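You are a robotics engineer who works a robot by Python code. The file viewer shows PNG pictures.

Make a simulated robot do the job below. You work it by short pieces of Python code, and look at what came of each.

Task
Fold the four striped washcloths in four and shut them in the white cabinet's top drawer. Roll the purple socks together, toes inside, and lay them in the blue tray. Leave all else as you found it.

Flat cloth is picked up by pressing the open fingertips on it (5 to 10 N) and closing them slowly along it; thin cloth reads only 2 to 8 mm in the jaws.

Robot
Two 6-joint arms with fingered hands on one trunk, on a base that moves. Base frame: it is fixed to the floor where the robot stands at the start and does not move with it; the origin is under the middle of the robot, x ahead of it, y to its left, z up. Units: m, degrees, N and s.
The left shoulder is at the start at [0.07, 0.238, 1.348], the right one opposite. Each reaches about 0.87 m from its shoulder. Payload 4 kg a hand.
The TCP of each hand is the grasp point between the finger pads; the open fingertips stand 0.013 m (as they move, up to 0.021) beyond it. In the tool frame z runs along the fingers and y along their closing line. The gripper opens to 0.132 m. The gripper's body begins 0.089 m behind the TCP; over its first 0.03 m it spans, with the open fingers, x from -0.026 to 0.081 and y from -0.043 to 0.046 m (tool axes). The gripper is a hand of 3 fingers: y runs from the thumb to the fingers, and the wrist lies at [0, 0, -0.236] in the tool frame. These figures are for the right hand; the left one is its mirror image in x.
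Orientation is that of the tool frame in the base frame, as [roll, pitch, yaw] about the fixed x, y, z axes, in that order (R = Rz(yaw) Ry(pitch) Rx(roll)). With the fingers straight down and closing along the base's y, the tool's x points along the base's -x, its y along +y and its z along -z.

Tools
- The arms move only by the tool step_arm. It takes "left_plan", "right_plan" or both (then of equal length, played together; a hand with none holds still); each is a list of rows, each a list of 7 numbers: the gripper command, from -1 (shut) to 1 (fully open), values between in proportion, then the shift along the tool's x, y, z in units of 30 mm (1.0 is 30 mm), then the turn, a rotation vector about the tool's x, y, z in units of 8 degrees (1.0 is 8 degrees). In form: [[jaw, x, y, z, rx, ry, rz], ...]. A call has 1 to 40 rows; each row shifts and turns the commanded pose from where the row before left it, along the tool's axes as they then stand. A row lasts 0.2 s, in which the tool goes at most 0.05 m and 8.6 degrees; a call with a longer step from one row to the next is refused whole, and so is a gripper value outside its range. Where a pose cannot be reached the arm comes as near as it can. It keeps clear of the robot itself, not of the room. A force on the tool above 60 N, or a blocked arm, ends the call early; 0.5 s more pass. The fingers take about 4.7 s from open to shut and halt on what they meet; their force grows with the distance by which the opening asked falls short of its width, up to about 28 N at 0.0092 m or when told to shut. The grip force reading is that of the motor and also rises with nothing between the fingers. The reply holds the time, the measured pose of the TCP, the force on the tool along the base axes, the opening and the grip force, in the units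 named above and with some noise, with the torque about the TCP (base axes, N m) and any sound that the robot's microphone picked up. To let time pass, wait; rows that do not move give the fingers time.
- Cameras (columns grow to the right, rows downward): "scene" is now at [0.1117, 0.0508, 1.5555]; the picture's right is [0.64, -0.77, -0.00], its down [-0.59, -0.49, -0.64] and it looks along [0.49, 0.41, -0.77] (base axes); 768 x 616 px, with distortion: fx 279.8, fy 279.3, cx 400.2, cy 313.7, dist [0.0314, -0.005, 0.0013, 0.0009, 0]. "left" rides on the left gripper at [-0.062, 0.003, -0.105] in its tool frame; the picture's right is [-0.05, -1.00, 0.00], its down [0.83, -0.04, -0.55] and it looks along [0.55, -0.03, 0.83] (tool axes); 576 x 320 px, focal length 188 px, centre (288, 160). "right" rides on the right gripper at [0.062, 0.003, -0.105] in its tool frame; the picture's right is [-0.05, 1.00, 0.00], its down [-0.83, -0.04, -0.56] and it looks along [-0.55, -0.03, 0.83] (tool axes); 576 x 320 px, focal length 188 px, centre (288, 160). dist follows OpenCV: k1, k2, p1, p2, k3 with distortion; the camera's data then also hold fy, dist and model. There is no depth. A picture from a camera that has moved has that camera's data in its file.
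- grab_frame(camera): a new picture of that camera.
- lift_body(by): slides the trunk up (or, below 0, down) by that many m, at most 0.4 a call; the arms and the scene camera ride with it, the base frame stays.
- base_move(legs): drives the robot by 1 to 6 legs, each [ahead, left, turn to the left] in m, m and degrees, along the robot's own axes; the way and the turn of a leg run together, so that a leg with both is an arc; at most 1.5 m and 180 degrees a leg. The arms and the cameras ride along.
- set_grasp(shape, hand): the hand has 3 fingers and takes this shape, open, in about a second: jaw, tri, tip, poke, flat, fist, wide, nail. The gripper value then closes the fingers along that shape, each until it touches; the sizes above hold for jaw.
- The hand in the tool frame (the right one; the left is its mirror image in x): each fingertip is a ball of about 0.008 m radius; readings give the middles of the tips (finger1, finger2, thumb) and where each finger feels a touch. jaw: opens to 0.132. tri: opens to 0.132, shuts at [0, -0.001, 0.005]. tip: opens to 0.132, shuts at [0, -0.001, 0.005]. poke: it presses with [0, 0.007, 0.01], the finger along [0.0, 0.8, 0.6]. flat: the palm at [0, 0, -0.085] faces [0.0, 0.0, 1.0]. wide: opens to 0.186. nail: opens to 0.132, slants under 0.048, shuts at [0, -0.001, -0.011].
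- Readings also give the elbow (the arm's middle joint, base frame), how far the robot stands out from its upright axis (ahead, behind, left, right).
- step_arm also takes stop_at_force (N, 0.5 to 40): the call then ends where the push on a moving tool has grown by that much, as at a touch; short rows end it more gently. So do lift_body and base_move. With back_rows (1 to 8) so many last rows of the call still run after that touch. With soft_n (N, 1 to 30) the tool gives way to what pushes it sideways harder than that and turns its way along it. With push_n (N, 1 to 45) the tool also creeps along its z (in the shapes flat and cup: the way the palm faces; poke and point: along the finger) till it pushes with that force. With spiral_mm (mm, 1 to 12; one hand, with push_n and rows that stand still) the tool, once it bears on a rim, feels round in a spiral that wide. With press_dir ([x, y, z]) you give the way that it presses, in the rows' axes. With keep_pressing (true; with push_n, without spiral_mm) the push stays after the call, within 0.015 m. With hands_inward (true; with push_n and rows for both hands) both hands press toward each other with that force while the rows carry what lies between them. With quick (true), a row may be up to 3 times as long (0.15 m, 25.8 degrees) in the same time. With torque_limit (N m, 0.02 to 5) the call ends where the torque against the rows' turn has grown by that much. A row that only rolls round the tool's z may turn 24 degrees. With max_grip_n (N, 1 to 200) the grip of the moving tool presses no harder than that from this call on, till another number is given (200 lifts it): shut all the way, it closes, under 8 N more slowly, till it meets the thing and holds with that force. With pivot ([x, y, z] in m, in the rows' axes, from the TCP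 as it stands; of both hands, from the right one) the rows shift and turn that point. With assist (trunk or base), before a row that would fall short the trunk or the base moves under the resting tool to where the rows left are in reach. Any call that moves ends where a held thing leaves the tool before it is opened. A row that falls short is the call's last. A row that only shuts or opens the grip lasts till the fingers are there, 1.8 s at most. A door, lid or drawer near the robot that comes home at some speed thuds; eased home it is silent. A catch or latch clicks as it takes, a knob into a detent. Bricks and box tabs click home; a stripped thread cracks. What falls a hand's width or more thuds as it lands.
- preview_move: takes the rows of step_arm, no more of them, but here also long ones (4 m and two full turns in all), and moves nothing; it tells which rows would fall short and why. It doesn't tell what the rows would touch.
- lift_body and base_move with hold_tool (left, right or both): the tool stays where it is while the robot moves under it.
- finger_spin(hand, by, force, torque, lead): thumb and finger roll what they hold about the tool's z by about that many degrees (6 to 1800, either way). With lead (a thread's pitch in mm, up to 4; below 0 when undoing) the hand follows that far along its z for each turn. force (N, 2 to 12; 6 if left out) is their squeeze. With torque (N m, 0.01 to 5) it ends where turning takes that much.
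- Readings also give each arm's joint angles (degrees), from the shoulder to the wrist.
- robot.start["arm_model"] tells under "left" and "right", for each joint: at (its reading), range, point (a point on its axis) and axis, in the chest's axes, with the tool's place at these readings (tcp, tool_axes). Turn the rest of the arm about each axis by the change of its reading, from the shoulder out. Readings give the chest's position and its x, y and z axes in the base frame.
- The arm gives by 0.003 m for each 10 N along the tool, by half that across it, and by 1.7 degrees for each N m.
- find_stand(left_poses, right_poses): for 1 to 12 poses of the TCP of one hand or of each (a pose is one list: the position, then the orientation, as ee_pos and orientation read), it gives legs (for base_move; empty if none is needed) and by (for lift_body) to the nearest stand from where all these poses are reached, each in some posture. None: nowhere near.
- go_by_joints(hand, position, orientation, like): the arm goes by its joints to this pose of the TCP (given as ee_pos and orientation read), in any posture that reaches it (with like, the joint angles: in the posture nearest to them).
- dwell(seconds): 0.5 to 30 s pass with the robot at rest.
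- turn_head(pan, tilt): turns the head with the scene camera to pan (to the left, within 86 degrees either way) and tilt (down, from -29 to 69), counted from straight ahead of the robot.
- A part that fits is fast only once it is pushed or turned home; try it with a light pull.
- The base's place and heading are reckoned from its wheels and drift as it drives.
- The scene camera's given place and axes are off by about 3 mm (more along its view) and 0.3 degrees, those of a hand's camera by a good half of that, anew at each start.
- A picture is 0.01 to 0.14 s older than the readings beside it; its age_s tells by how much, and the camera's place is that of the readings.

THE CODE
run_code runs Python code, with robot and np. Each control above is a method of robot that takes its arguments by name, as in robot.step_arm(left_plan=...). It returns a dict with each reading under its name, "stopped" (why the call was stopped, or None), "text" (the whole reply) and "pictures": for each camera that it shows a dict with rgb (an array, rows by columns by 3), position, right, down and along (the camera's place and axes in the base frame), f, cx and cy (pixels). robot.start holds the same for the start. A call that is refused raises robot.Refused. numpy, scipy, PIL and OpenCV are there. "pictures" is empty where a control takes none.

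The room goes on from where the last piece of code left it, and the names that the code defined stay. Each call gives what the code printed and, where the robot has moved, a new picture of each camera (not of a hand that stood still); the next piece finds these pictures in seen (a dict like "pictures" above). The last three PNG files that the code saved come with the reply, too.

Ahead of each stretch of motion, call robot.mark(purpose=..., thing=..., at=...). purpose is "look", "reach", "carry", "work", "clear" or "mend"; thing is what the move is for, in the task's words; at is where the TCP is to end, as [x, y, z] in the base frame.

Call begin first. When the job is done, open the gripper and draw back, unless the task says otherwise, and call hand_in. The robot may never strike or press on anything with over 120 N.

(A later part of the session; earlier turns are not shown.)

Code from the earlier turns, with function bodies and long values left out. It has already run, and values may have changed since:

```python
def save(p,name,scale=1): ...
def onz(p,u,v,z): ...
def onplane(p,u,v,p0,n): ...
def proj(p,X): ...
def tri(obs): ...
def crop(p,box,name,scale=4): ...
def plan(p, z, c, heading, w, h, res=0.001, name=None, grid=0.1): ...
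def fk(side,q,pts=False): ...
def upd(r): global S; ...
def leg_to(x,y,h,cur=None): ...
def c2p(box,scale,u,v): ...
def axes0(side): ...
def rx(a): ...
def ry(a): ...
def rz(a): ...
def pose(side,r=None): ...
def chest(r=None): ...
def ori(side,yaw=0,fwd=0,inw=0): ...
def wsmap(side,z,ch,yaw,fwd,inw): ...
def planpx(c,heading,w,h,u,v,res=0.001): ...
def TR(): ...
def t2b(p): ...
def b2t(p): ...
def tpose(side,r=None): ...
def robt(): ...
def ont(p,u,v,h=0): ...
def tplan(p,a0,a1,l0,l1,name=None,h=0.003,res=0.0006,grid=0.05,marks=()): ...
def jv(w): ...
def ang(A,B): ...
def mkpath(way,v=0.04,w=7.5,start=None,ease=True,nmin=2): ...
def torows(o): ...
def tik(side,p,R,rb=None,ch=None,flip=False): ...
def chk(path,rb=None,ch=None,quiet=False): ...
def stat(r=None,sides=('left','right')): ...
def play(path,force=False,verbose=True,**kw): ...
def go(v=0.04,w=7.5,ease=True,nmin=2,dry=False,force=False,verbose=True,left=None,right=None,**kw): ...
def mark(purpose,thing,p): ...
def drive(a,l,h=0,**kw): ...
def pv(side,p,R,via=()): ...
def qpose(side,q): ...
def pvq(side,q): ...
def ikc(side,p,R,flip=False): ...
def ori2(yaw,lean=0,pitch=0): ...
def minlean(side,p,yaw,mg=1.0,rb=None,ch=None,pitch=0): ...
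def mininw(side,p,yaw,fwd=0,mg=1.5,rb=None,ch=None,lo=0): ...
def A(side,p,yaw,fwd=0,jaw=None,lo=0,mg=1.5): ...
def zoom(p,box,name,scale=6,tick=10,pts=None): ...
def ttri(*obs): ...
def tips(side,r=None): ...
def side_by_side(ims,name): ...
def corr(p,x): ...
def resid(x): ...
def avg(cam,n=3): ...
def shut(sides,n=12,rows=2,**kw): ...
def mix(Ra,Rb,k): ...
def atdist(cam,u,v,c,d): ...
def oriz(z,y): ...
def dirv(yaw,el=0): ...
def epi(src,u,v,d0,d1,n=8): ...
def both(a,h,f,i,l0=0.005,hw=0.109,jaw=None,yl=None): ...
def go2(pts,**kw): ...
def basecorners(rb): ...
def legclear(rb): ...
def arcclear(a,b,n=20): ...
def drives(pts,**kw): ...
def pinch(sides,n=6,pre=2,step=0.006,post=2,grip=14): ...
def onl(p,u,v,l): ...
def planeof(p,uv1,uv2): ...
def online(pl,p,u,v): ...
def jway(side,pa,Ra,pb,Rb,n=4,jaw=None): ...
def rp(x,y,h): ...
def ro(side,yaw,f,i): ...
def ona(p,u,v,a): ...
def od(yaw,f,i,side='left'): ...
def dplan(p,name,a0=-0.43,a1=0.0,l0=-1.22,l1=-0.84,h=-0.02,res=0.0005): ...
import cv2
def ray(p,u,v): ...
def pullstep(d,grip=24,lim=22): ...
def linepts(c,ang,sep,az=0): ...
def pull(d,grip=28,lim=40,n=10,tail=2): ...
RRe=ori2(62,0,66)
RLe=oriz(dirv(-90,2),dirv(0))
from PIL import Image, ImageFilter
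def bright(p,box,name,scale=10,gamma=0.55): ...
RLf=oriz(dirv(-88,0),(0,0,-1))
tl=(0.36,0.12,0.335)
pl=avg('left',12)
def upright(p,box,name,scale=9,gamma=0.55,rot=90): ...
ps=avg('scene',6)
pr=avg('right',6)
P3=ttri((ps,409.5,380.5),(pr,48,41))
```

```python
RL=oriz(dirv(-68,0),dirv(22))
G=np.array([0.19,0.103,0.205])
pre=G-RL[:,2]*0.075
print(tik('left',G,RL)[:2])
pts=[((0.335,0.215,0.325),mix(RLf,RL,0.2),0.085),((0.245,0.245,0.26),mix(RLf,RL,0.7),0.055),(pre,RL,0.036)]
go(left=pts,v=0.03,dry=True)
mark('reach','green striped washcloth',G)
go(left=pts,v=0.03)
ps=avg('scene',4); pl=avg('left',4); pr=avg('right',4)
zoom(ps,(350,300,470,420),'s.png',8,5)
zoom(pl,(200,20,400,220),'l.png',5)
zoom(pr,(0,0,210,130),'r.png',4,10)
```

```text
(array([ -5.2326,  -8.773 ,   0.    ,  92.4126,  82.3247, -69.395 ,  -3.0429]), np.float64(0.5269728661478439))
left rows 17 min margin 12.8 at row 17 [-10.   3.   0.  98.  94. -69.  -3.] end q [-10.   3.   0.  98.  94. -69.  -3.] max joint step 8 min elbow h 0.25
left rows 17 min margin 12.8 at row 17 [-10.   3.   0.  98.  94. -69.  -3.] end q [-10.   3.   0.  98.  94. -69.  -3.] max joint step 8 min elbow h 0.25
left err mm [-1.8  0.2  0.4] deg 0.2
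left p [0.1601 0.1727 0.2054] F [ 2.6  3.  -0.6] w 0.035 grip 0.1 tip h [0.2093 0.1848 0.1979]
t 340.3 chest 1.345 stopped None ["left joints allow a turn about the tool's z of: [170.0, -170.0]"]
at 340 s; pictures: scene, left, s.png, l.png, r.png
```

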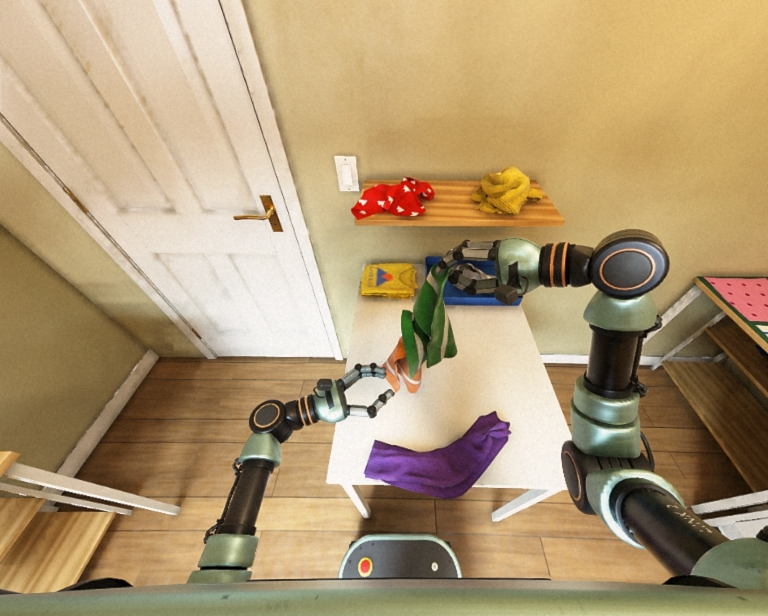

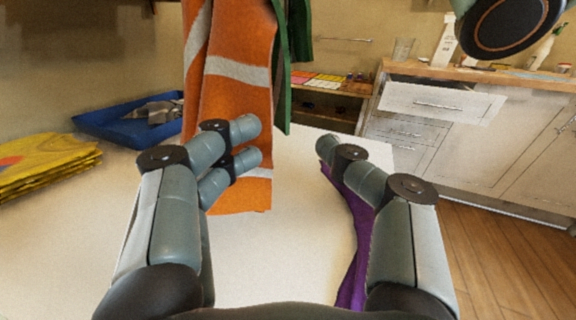

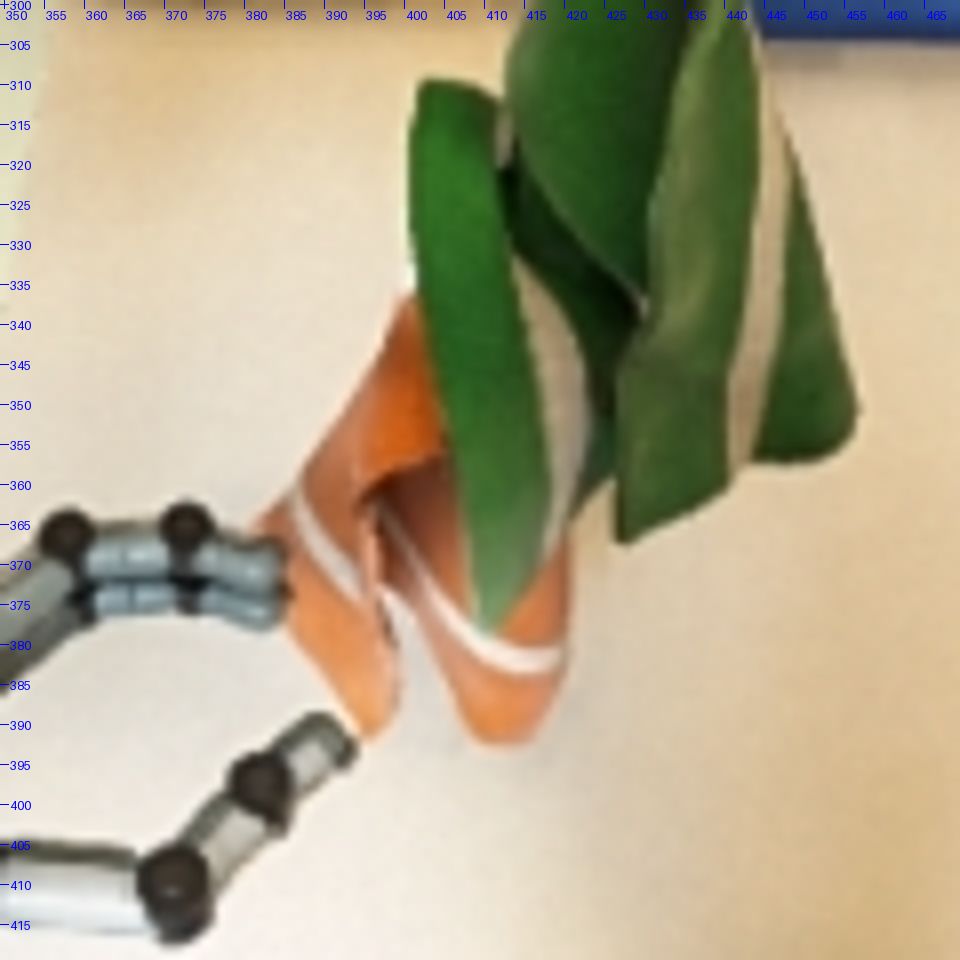

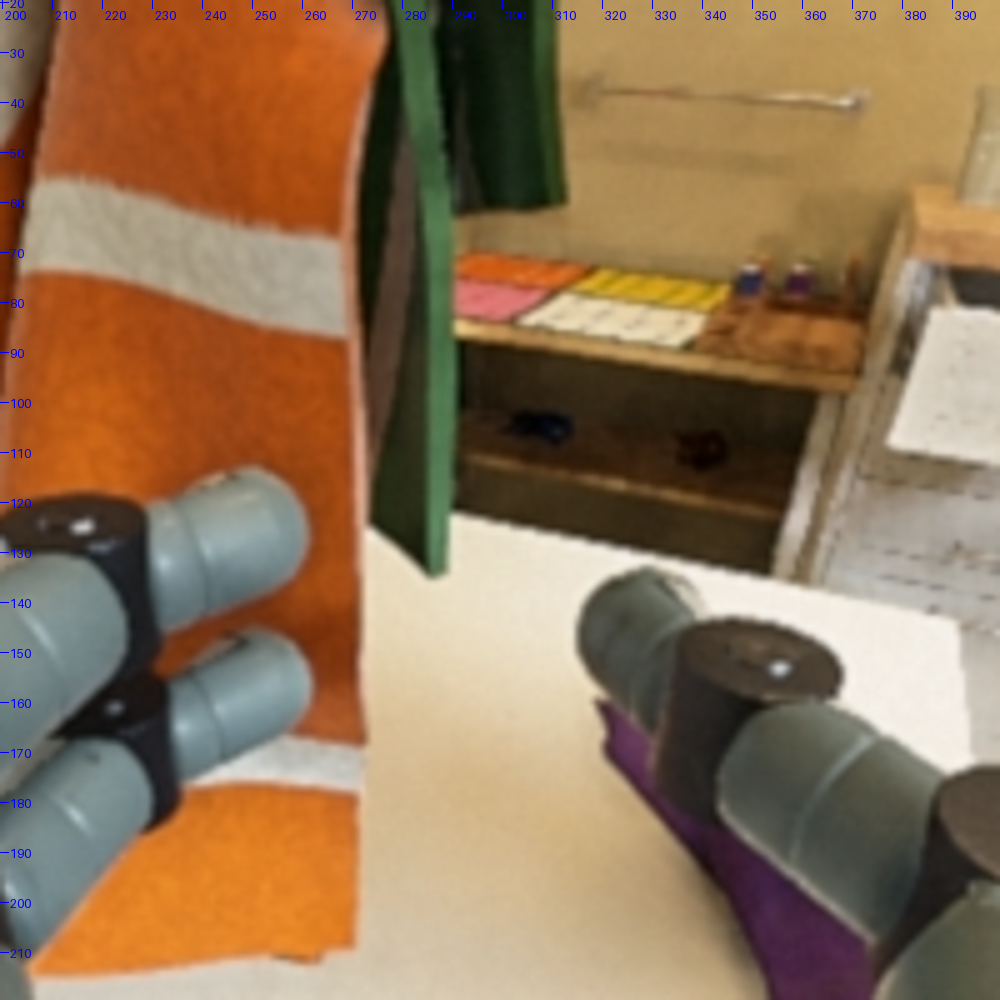

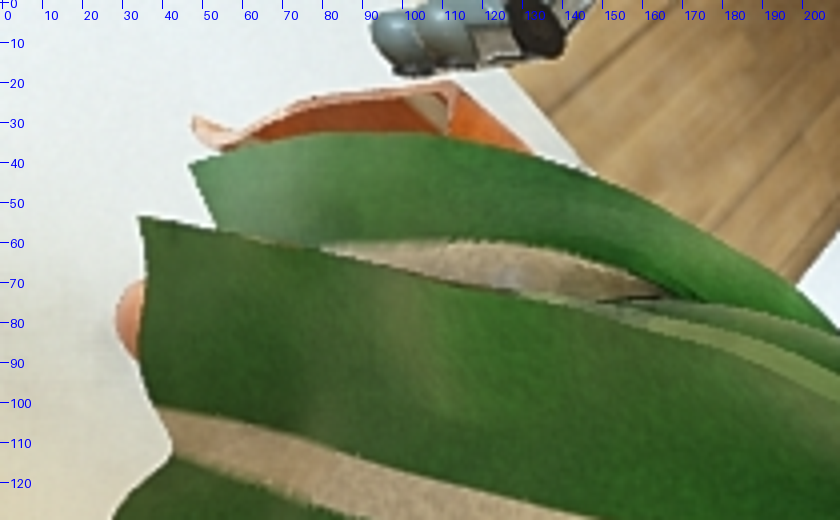

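```python
p,R=tpose('left')
P3=ttri((ps,409.5,380.5),(pr,47,40),(pl,287,134)); print(P3,(P3[0]-p)@R)
def match(src,uv,dst,curve):
    best=None
    c=np.array(curve,float)
    for i in range(len(c)-1):
        for t in np.linspace(0,1,21):
            q=c[i]*(1-t)+c[i+1]*t
            X,e=ttri((src,*uv),(dst,*q))
            if best is None or e.sum()<best[1].sum(): best=(X,e,q)
    return best
for uv in [(288,105),(288,75),(284,45)]:
    X=match(pl,uv,ps,[(409,380),(408,368),(405,355),(402,338),(401,320)]); print(uv,X,(X[0]-p)@R)
X=match(pl,(273,124),ps,[(410,380),(416,371),(421,363)]); print(X,(X[0]-p)@R)
for uv in [(271,90),(272,150)]:
    X=match(pl,uv,ps,[(395,361),(397,375),(399,385),(396,392)]); print('orange edge',uv,X,(X[0]-p)@R)
```

```text
(array([0.1821, 0.1133, 0.1829]), array([1.1, 2. , 2.9])) [ 0.0223 -0.0017  0.0635]
(288, 105) (array([0.1833, 0.1179, 0.2147]), array([0.1, 0.1]), array([408.35, 372.2 ])) [-0.0095  0.0011  0.0595]
(288, 75) (array([0.184 , 0.1202, 0.2395]), array([0.2, 0. ]), array([407.55, 366.05])) [-0.0343  0.0026  0.0575]
(284, 45) (array([0.1866, 0.1237, 0.2597]), array([0.3, 0.1]), array([406.2, 360.2])) [-0.0545  0.0062  0.0552]
(array([0.2079, 0.0968, 0.1839]), array([0., 0.]), array([416.75, 369.8 ])) [0.0211 0.0161 0.0883]
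orange edge (271, 90) (array([0.1861, 0.1463, 0.2329]), array([0.1, 0. ]), array([395.8, 366.6])) [-0.0277  0.0143  0.0341]
orange edge (272, 150) (array([0.1868, 0.1426, 0.181 ]), array([0., 0.]), array([397.6, 378. ])) [0.0243 0.0136 0.038 ]
at 340 s; pictures: none, as the robot has not moved
```

```python
pts=[(p+R@np.array(d),R,j) for d,j in [((-0.003,-0.016,0.018),0.022),((-0.005,-0.013,0.036),0.022),((-0.005,0.0,0.046),0.024),((-0.005,0.006,0.062),0.026),((-0.005,0.010,0.080),0.026)]]
mark('reach','green striped washcloth',pts[-1][0])
go(left=pts,v=0.012)
pl=avg('left',3); ps=avg('scene',3)
zoom(pl,(200,20,400,220),'l.png',5)
zoom(ps,(350,300,470,420),'s.png',8,5)
```

```text
left rows 11 min margin 0.5 at row 11 [ -4.  -9.   0.  92.  82. -69.  -2.] end q [ -4.  -9.   0.  92.  82. -69.  -2.] max joint step 2 min elbow h 0.25
left err mm [0.8 0.1 0.1] deg 0.2
left p [0.2001 0.1023 0.2102] F [ 2.7  3.1 -0.4] w 0.0263 grip 0.0 tip h [0.2142 0.189  0.2023]
t 342.8 chest 1.345 stopped None ["left joints allow a turn about the tool's z of: [170.0, -170.0]"]
at 344 s; pictures: scene, left, l.png, s.png
```

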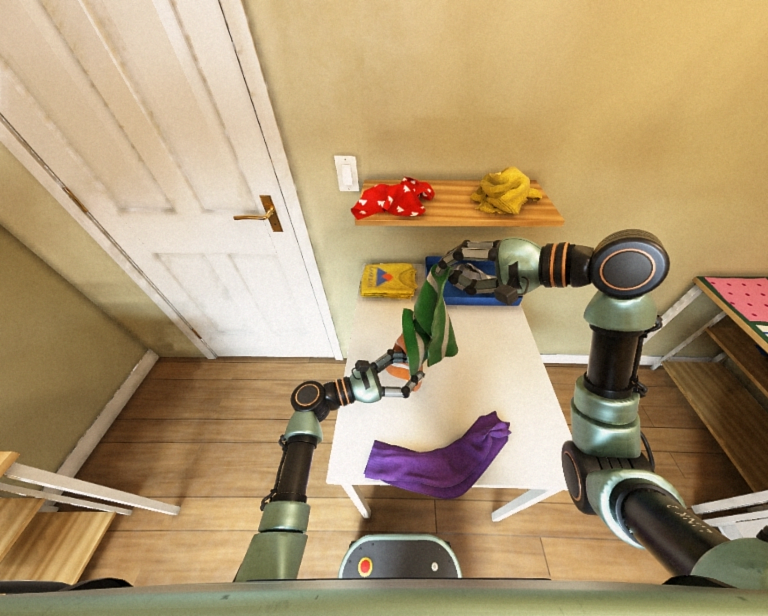

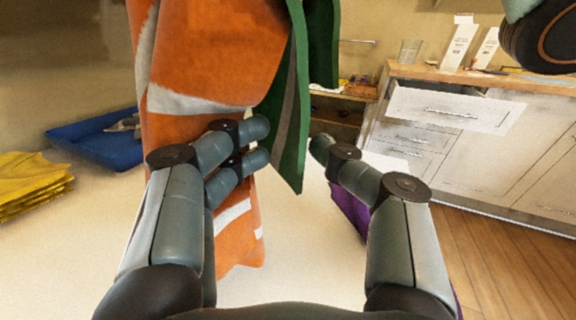

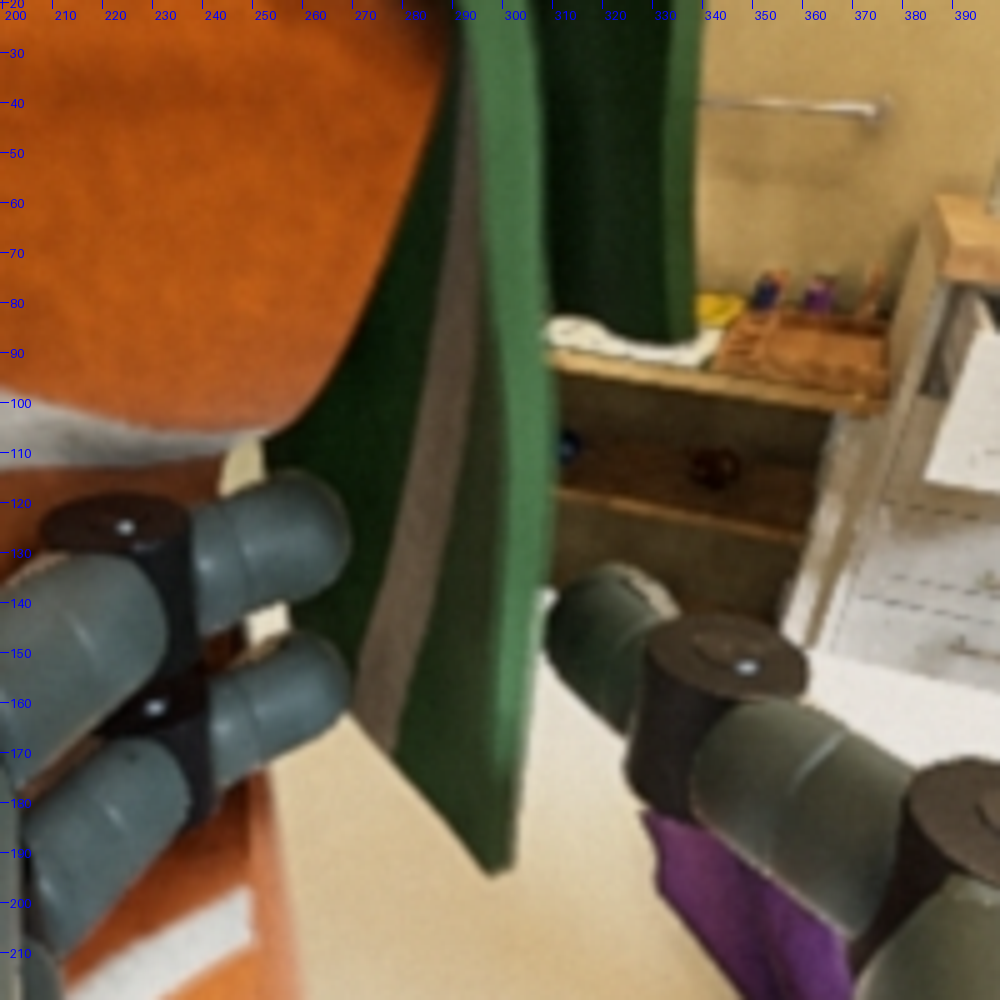

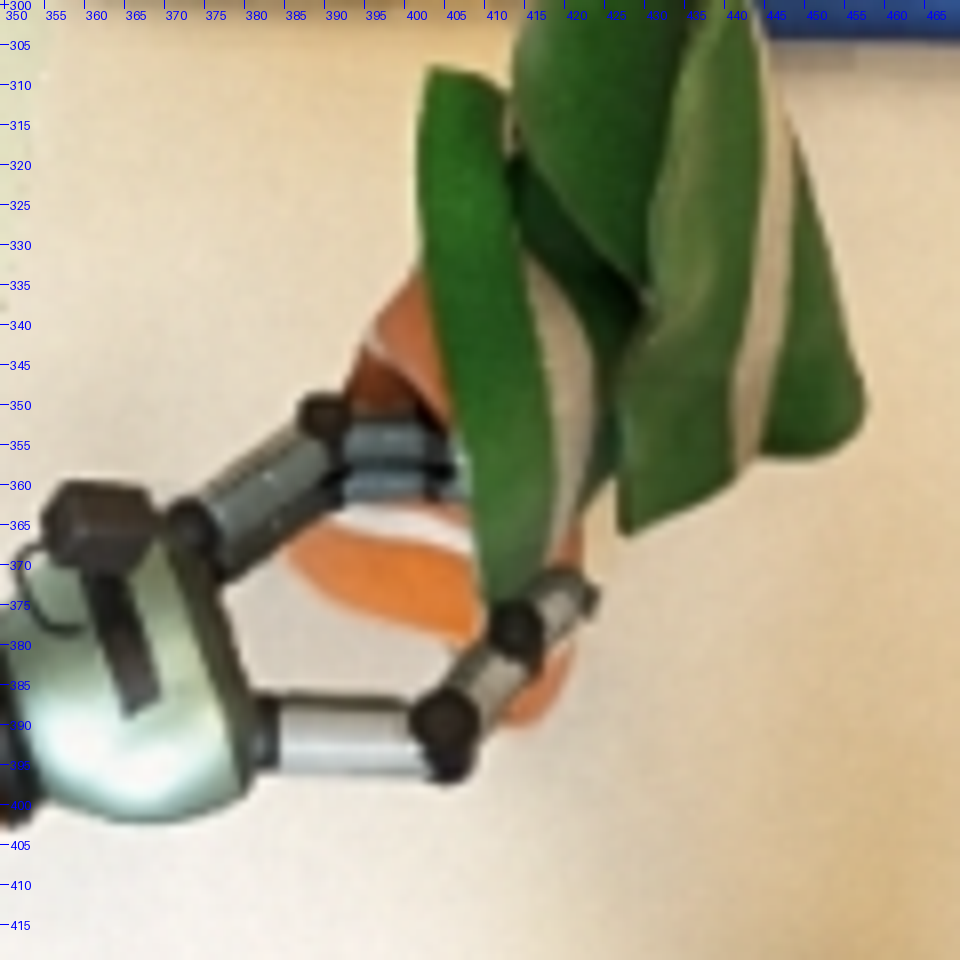

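```python
shut(['left'],14)
RLe=oriz(dirv(-68,-12),dirv(22))
Lp=[((0.17,0.16,0.25),R,None),((0.17,0.24,0.36),mix(R,RLe,0.6),None),((0.21,0.28,0.47),RLe,None)]
Rp=[((0.235,0.05,0.47),RRe,None),((0.235,0.03,0.47),RRe,None),((0.235,0.015,0.47),RRe,None)]
go(left=Lp,right=Rp,v=0.022,dry=True)
mark('mend','green and orange striped washcloths',Lp[-1][0])
go(left=Lp,right=Rp,v=0.022)
upd(robot.dwell(seconds=0.6))
ps=avg('scene',4); pl=avg('left',4); pr=avg('right',4)
zoom(ps,(300,230,500,420),'s.png',5)
zoom(pl,(150,40,450,300),'l.png',4)
zoom(pr,(0,0,320,220),'r.png',3)
```

```text
left p [0.1998 0.1023 0.2093] F [ 2.6  2.9 -0.5] w 0.0 grip 13.6 tip h [0.2135 0.1892 0.2014]
t 347.3 chest 1.345 stopped None ['left_mean force: [-3.32, 2.42, -0.6]', 'right_mean force: [0.39, 0.8, -1.72]', "left joints allow a turn about the tool's z of: [170.0, -170.0]"]
left rows 18 min margin 1.4 at row 1 [ -4.  -8.   0.  93.  82. -70.  -1.] end q [ 15.  41.   0. 121. 102. -64.  52.] max joint step 5 min elbow h 0.25
right rows 18 min margin 17.8 at row 2 [ 27.  12.   0. 126.  64. -93. -20.] end q [ 25.  27.   0. 125.  76. -84. -19.] max joint step 1 min elbow h 0.30
left rows 18 min margin 1.4 at row 1 [ -4.  -8.   0.  93.  82. -70.  -1.] end q [ 15.  41.   0. 121. 102. -64.  52.] max joint step 5 min elbow h 0.25
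right rows 18 min margin 17.8 at row 2 [ 27.  12.   0. 126.  64. -93. -20.] end q [ 25.  27.   0. 125.  76. -84. -19.] max joint step 1 min elbow h 0.30
left err mm [ 0.5  0.7 -0.1] deg 0.5
right err mm [-0.5  0.7  0.3] deg 0.3
left p [0.2105 0.2807 0.4699] F [ 2.7  2.3 -0.9] w 0.0 grip 13.6 tip h [0.4725 0.4487 0.461 ]
right p [0.2345 0.0157 0.4703] F [ 0.7 -0.2 -1.3] w 0.0 grip 15.9 tip h [0.4646 0.4623 0.4575]
t 351.4 chest 1.345 stopped None ["left joints allow a turn about the tool's z of: [220.0, -120.0]", "right joints allow a turn about the tool's z of: [190.0, -150.0]"]
at 353 s; pictures: scene, right, left, s.png, l.png, r.png
```

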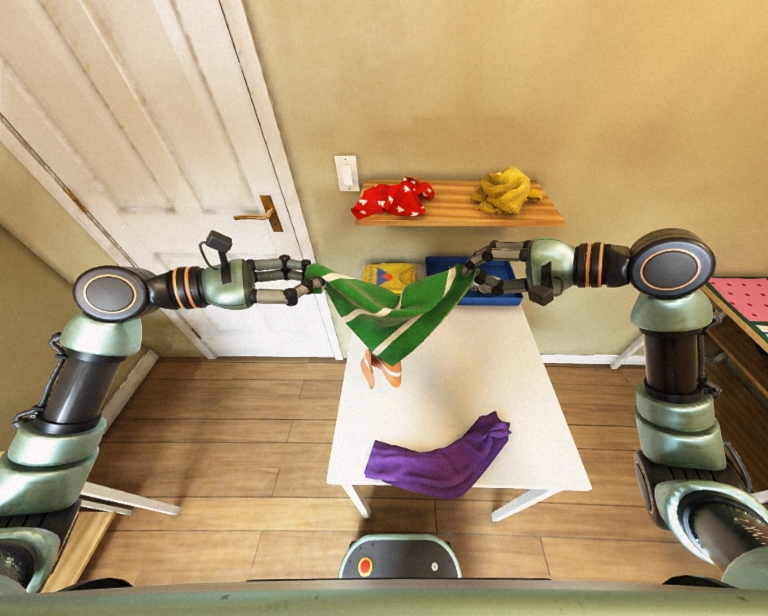

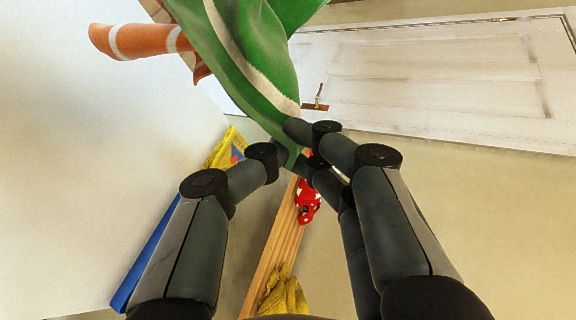

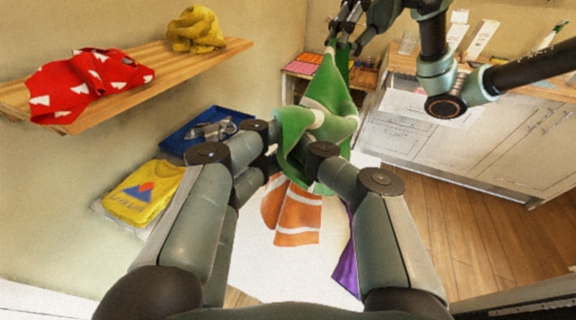

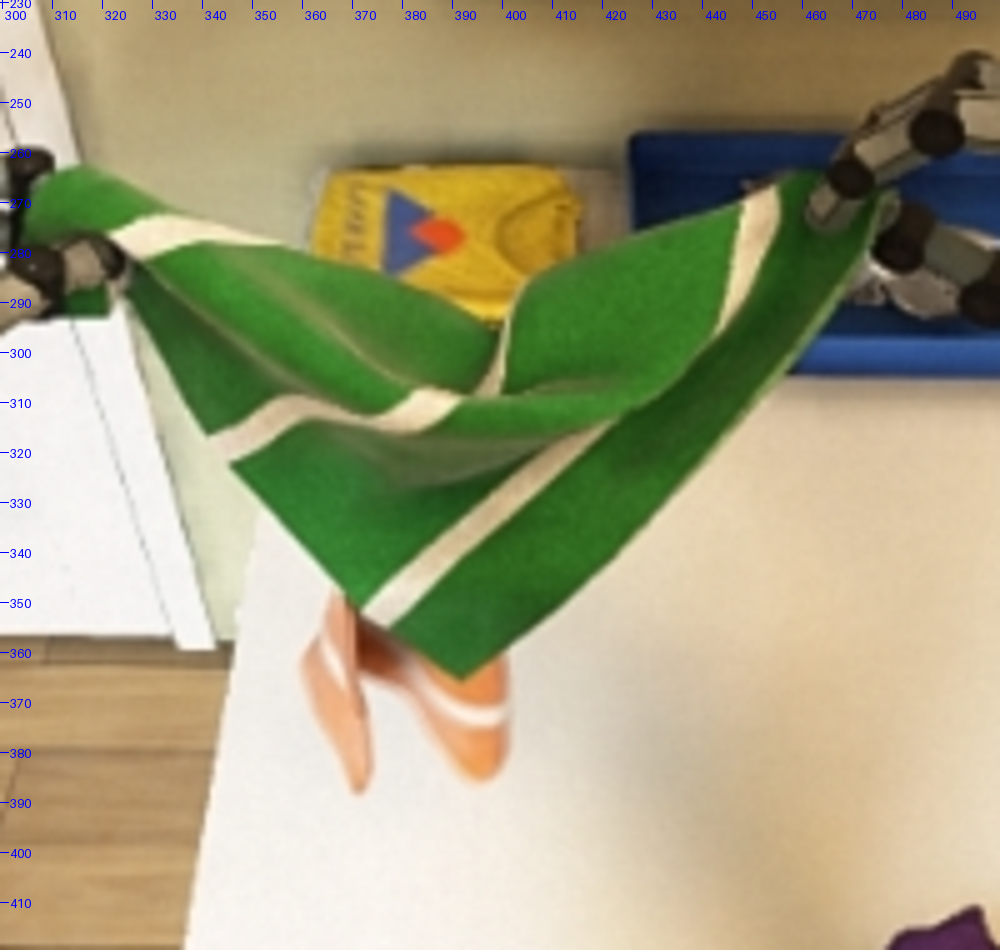

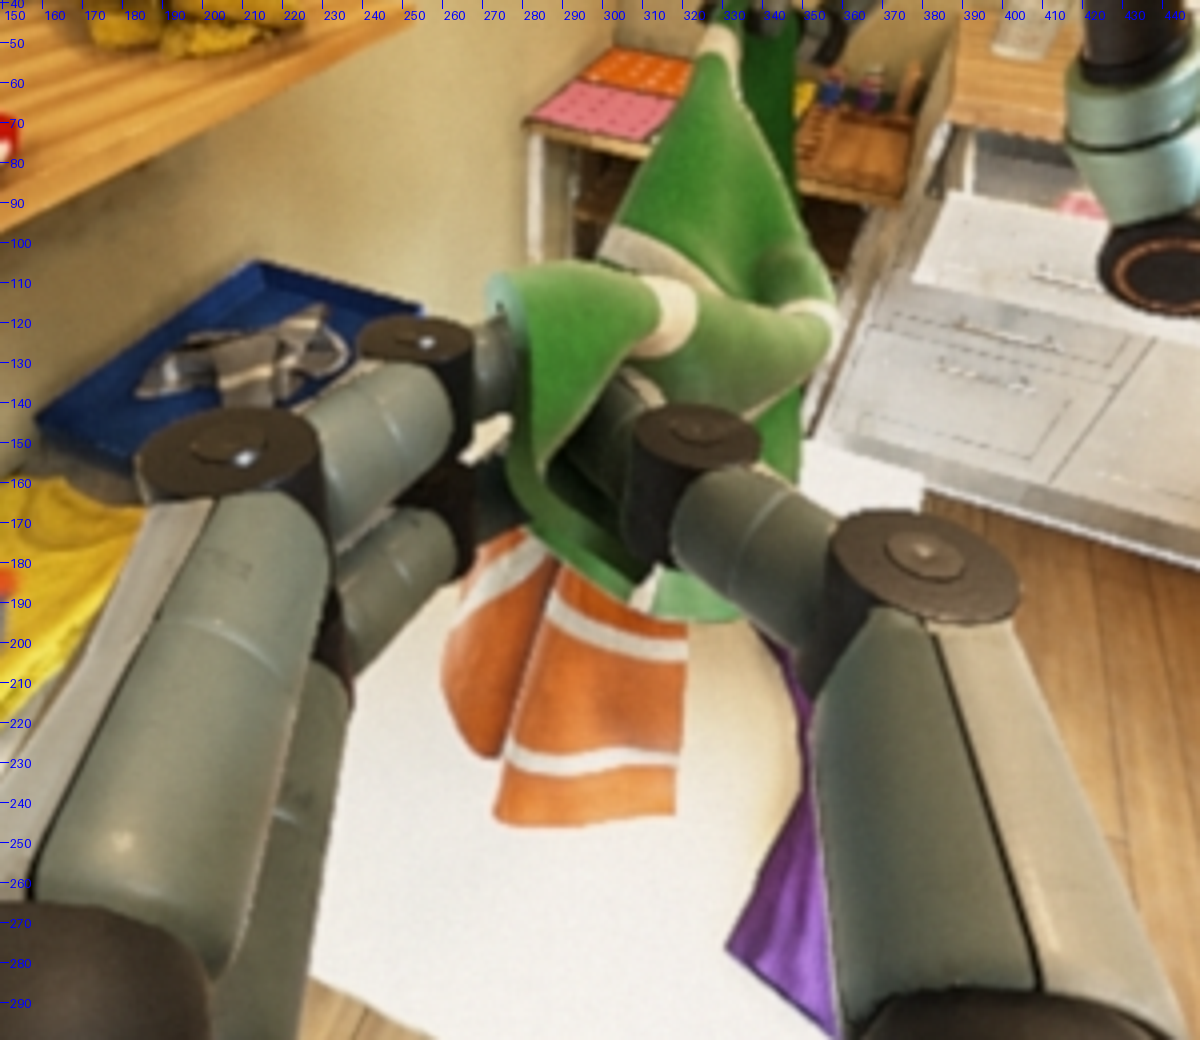

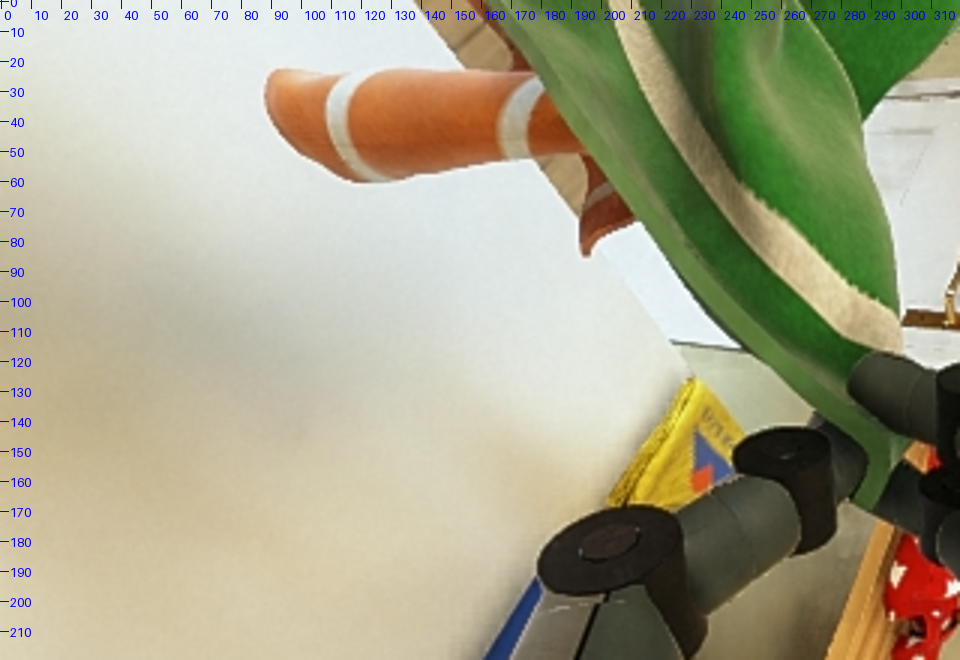

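```python
RL2=oriz(dirv(-64,-18),dirv(26)); tl=(0.25,0.145,0.56)
RR2=oriz(dirv(60,-3),dirv(-30))
print(RRe,RR2)
tr=(0.17,-0.03,0.21)
Lp=[((0.215,0.26,0.485),RLe,None),((0.235,0.2,0.535),mix(RLe,RL2,0.6),None),(tl,RL2,None)]
Rp=[((0.222,-0.012,0.475),RRe,0.035),((0.19,-0.06,0.36),mix(RRe,RR2,0.5),0.04),(tr,RR2,0.04)]
go(left=Lp,right=Rp,v=0.03,dry=True)
```

```text
[[-0.8829  0.191   0.4289]
 [ 0.4695  0.3591  0.8066]
 [ 0.      0.9135 -0.4067]] [[ 0.0262  0.866   0.4993]
 [ 0.0453 -0.5     0.8648]
 [ 0.9986  0.     -0.0523]]
left rows 20 min margin 7.6 at row 20 [  41.   -8.    0.  119.   53. -102.   70.] end q [  41.   -8.    0.  119.   53. -102.   70.] max joint step 4 min elbow h 0.32
right rows 20 min margin 17.7 at row 6 [ 23.  39.   0. 126.  85. -76. -19.] end q [-17.  27.   0. 101. 117. -54.  -6.] max joint step 8 min elbow h 0.29
at 353 s; pictures: none, as the robot has not moved
```

```python
mark('mend','orange striped washcloth',tr)
go(right=[((0.233,0.012,0.471),RRe,0.022)],v=0.02,nmin=3,verbose=False)
go(left=Lp,right=Rp,v=0.03)
upd(robot.dwell(seconds=0.8))
ps=avg('scene',4); pl=avg('left',4); pr=avg('right',4)
zoom(ps,(320,190,500,430),'s.png',4)
zoom(pr,(100,0,460,280),'r.png',3)
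```

```text
left rows 17 min margin 7.6 at row 17 [  41.   -8.    0.  119.   53. -102.   70.] end q [  41.   -8.    0.  119.   53. -102.   70.] max joint step 4 min elbow h 0.32
right rows 17 min margin 17.6 at row 3 [ 22.  40.   0. 126.  86. -75. -19.] end q [-17.  27.   0. 101. 117. -54.  -6.] max joint step 8 min elbow h 0.29
left err mm [ 0.8 -0.5 -0.6] deg 0.1
right err mm [ 0.7  1.8 -0.7] deg 0.3
left p [0.2508 0.1445 0.5594] F [ 2.4  2.7 -0.6] w 0.0 grip 13.3 tip h [0.561  0.5378 0.55  ]
right p [ 0.1707 -0.0282  0.2093] F [ 1.1 -0.7 -1.5] w 0.0395 grip 0.1 tip h [0.2122 0.1893 0.202 ]
t 359.0 chest 1.345 stopped None ["left joints allow a turn about the tool's z of: [240.0, -100.0]", "right joints allow a turn about the tool's z of: [180.0, -160.0]"]
at 362 s; pictures: scene, right, left, s.png, r.png
```

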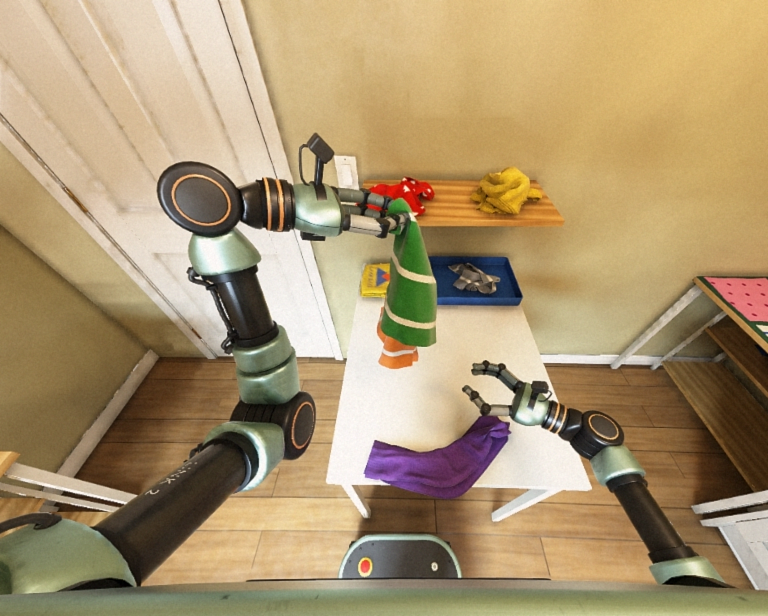

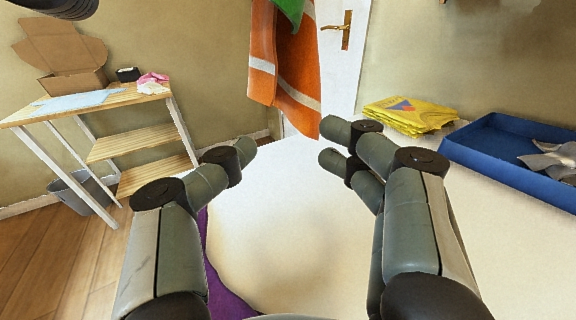

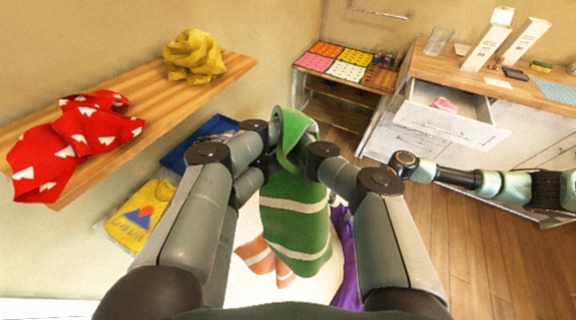

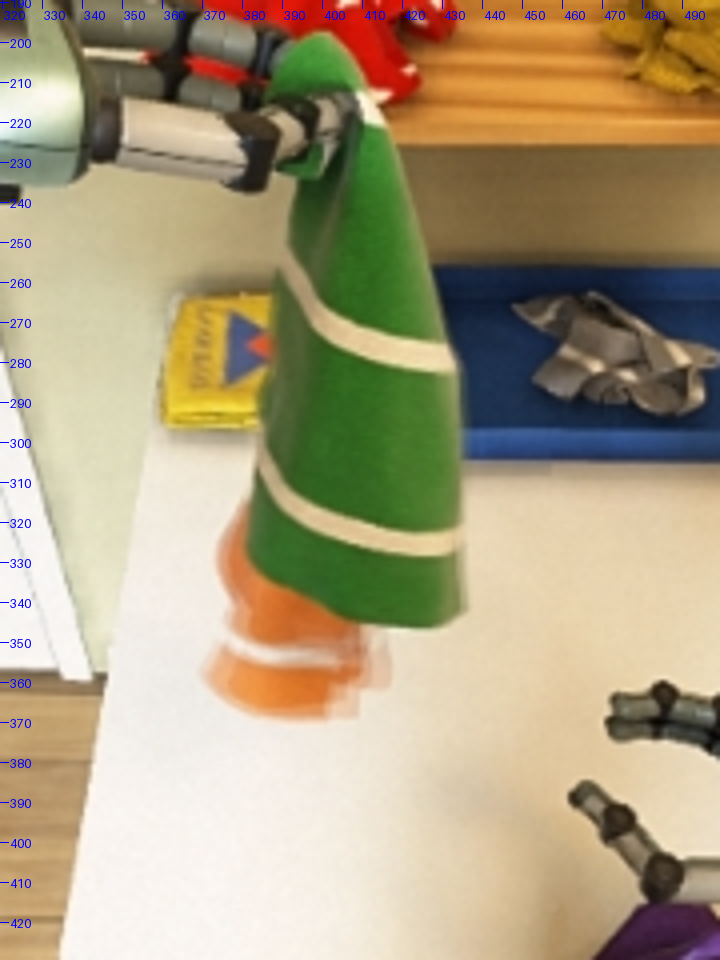

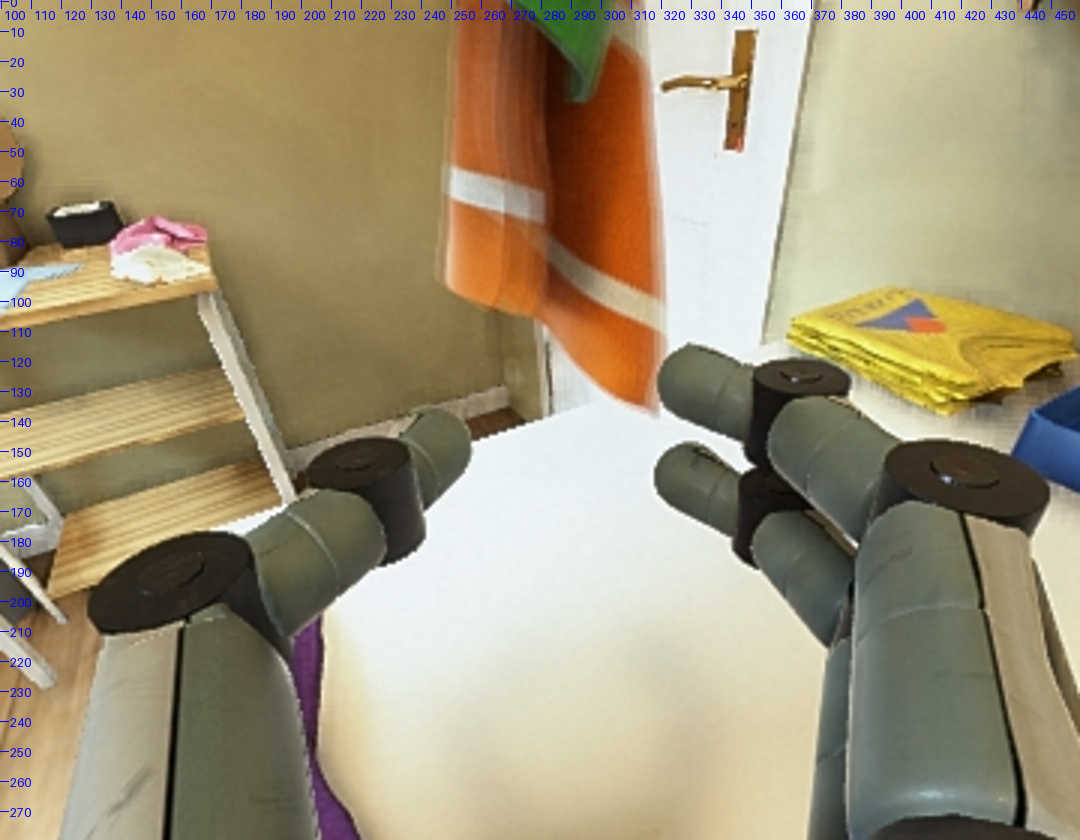

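```python
import time
def settle(cam='scene',n=8,thr=1.0):
    a=robot.grab_frame(camera=cam)['pictures'][cam]['rgb'].astype(float)
    for i in range(n):
        time.sleep(0.3)
        b=robot.grab_frame(camera=cam)['pictures'][cam]['rgb'].astype(float)
        d=np.abs(cv2.GaussianBlur(a-b,(0,0),2)).max(axis=2)
        k=(d>25).sum(); a=b
        print('diff',k,end='; ')
        if k<15: break
settle('right')
ps=avg('scene',3); pl=avg('left',3); pr=avg('right',3)
zoom(ps,(350,290,450,400),'s.png',8,5)
zoom(pr,(200,0,380,180),'r.png',5)
zoom(pl,(210,180,350,310),'l.png',6)
```

```text
diff 6;
at 365 s; pictures: s.png, r.png, l.png
```

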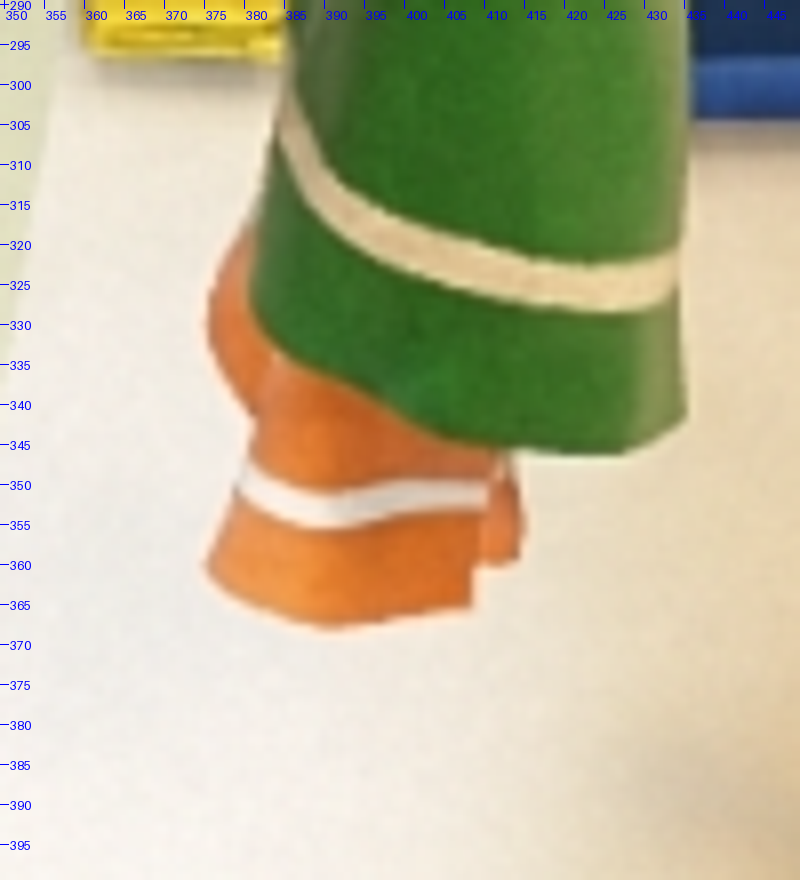

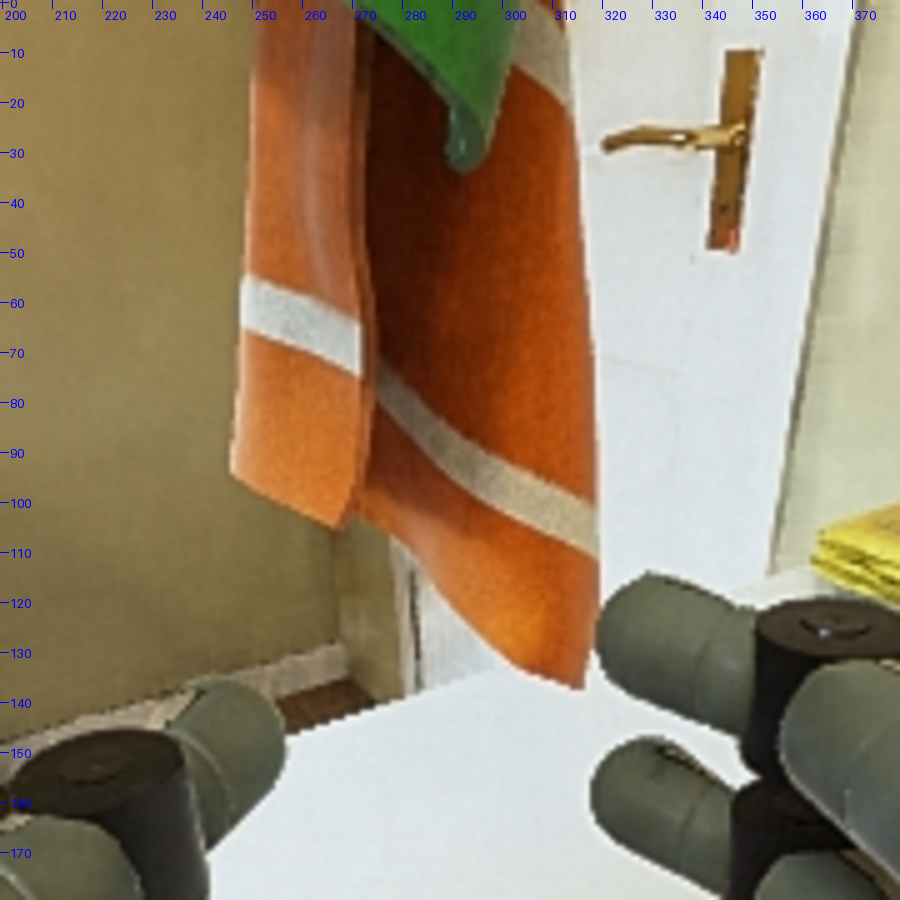

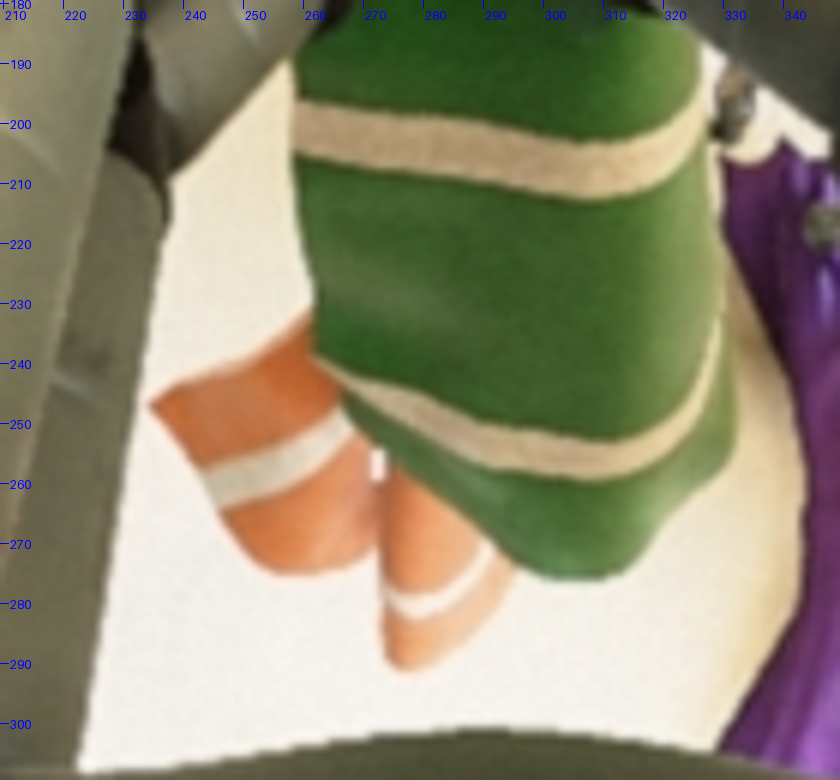

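```python
O5=ttri((ps,408.5,365.3),(pr,267,105)); print(O5)
s1=ttri((ps,410,351),(pr,272,70)); print(s1)
b=match(pr,(246,94),ps,[(408,365.3),(391,367.7),(382,365),(375,360)]); print(b)
b=match(pr,(256,100),ps,[(408,365.3),(391,367.7),(382,365),(375,360)]); print(b)
print('far',ttri((ps,414.5,359),(pr,316,137)))
print('green low',ttri((ps,435,341),(pr,292,33)))
```

```text
(array([0.2184, 0.1163, 0.1869]), array([0., 0.]))
(array([0.2302, 0.1139, 0.2298]), array([0.3, 0.5]))
(array([0.2055, 0.1583, 0.1947]), array([0.5, 0.3]), array([391. , 367.7]))
(array([0.2276, 0.1837, 0.1737]), array([0., 0.]), array([381.3, 364.5]))
far (array([0.2842, 0.0967, 0.1216]), array([1.8, 3. ]))
green low (array([0.2296, 0.0597, 0.2694]), array([0.9, 2.4]))
at 365 s; pictures: none, as the robot has not moved
```

```python
RR3=oriz(dirv(85,6),dirv(-5))
G=np.array([0.219,0.137,0.217])
pts=[((0.212,0.05,0.205),mix(RR2,RR3,0.85),0.03),((0.222,0.10,0.213),RR3,0.028),(G,RR3,0.026)]
go(right=pts,v=0.02,dry=True)
mark('reach','orange striped washcloth',G)
go(right=pts,v=0.018)
pr=avg('right',3); ps=avg('scene',3)
zoom(pr,(180,20,400,220),'r.png',5)
zoom(ps,(350,290,480,410),'s.png',7,5)
```

```text
right rows 11 min margin 8.8 at row 11 [ 12.  -0.   0.  71.  96. -85.  -8.] end q [ 12.  -0.   0.  71.  96. -85.  -8.] max joint step 7 min elbow h 0.26
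right rows 12 min margin 8.8 at row 12 [ 12.  -0.   0.  71.  96. -85.  -8.] end q [ 12.  -0.   0.  71.  96. -85.  -8.] max joint step 6 min elbow h 0.26
right err mm [2.  0.3 0.3] deg 0.3
right p [0.221  0.1373 0.2173] F [ 1.5 -0.8 -1.7] w 0.0249 grip 0.1 tip h [0.2224 0.1975 0.209 ]
t 367.3 chest 1.345 stopped None ["right joints allow a turn about the tool's z of: [180.0, -160.0]"]
at 368 s; pictures: scene, right, r.png, s.png
```

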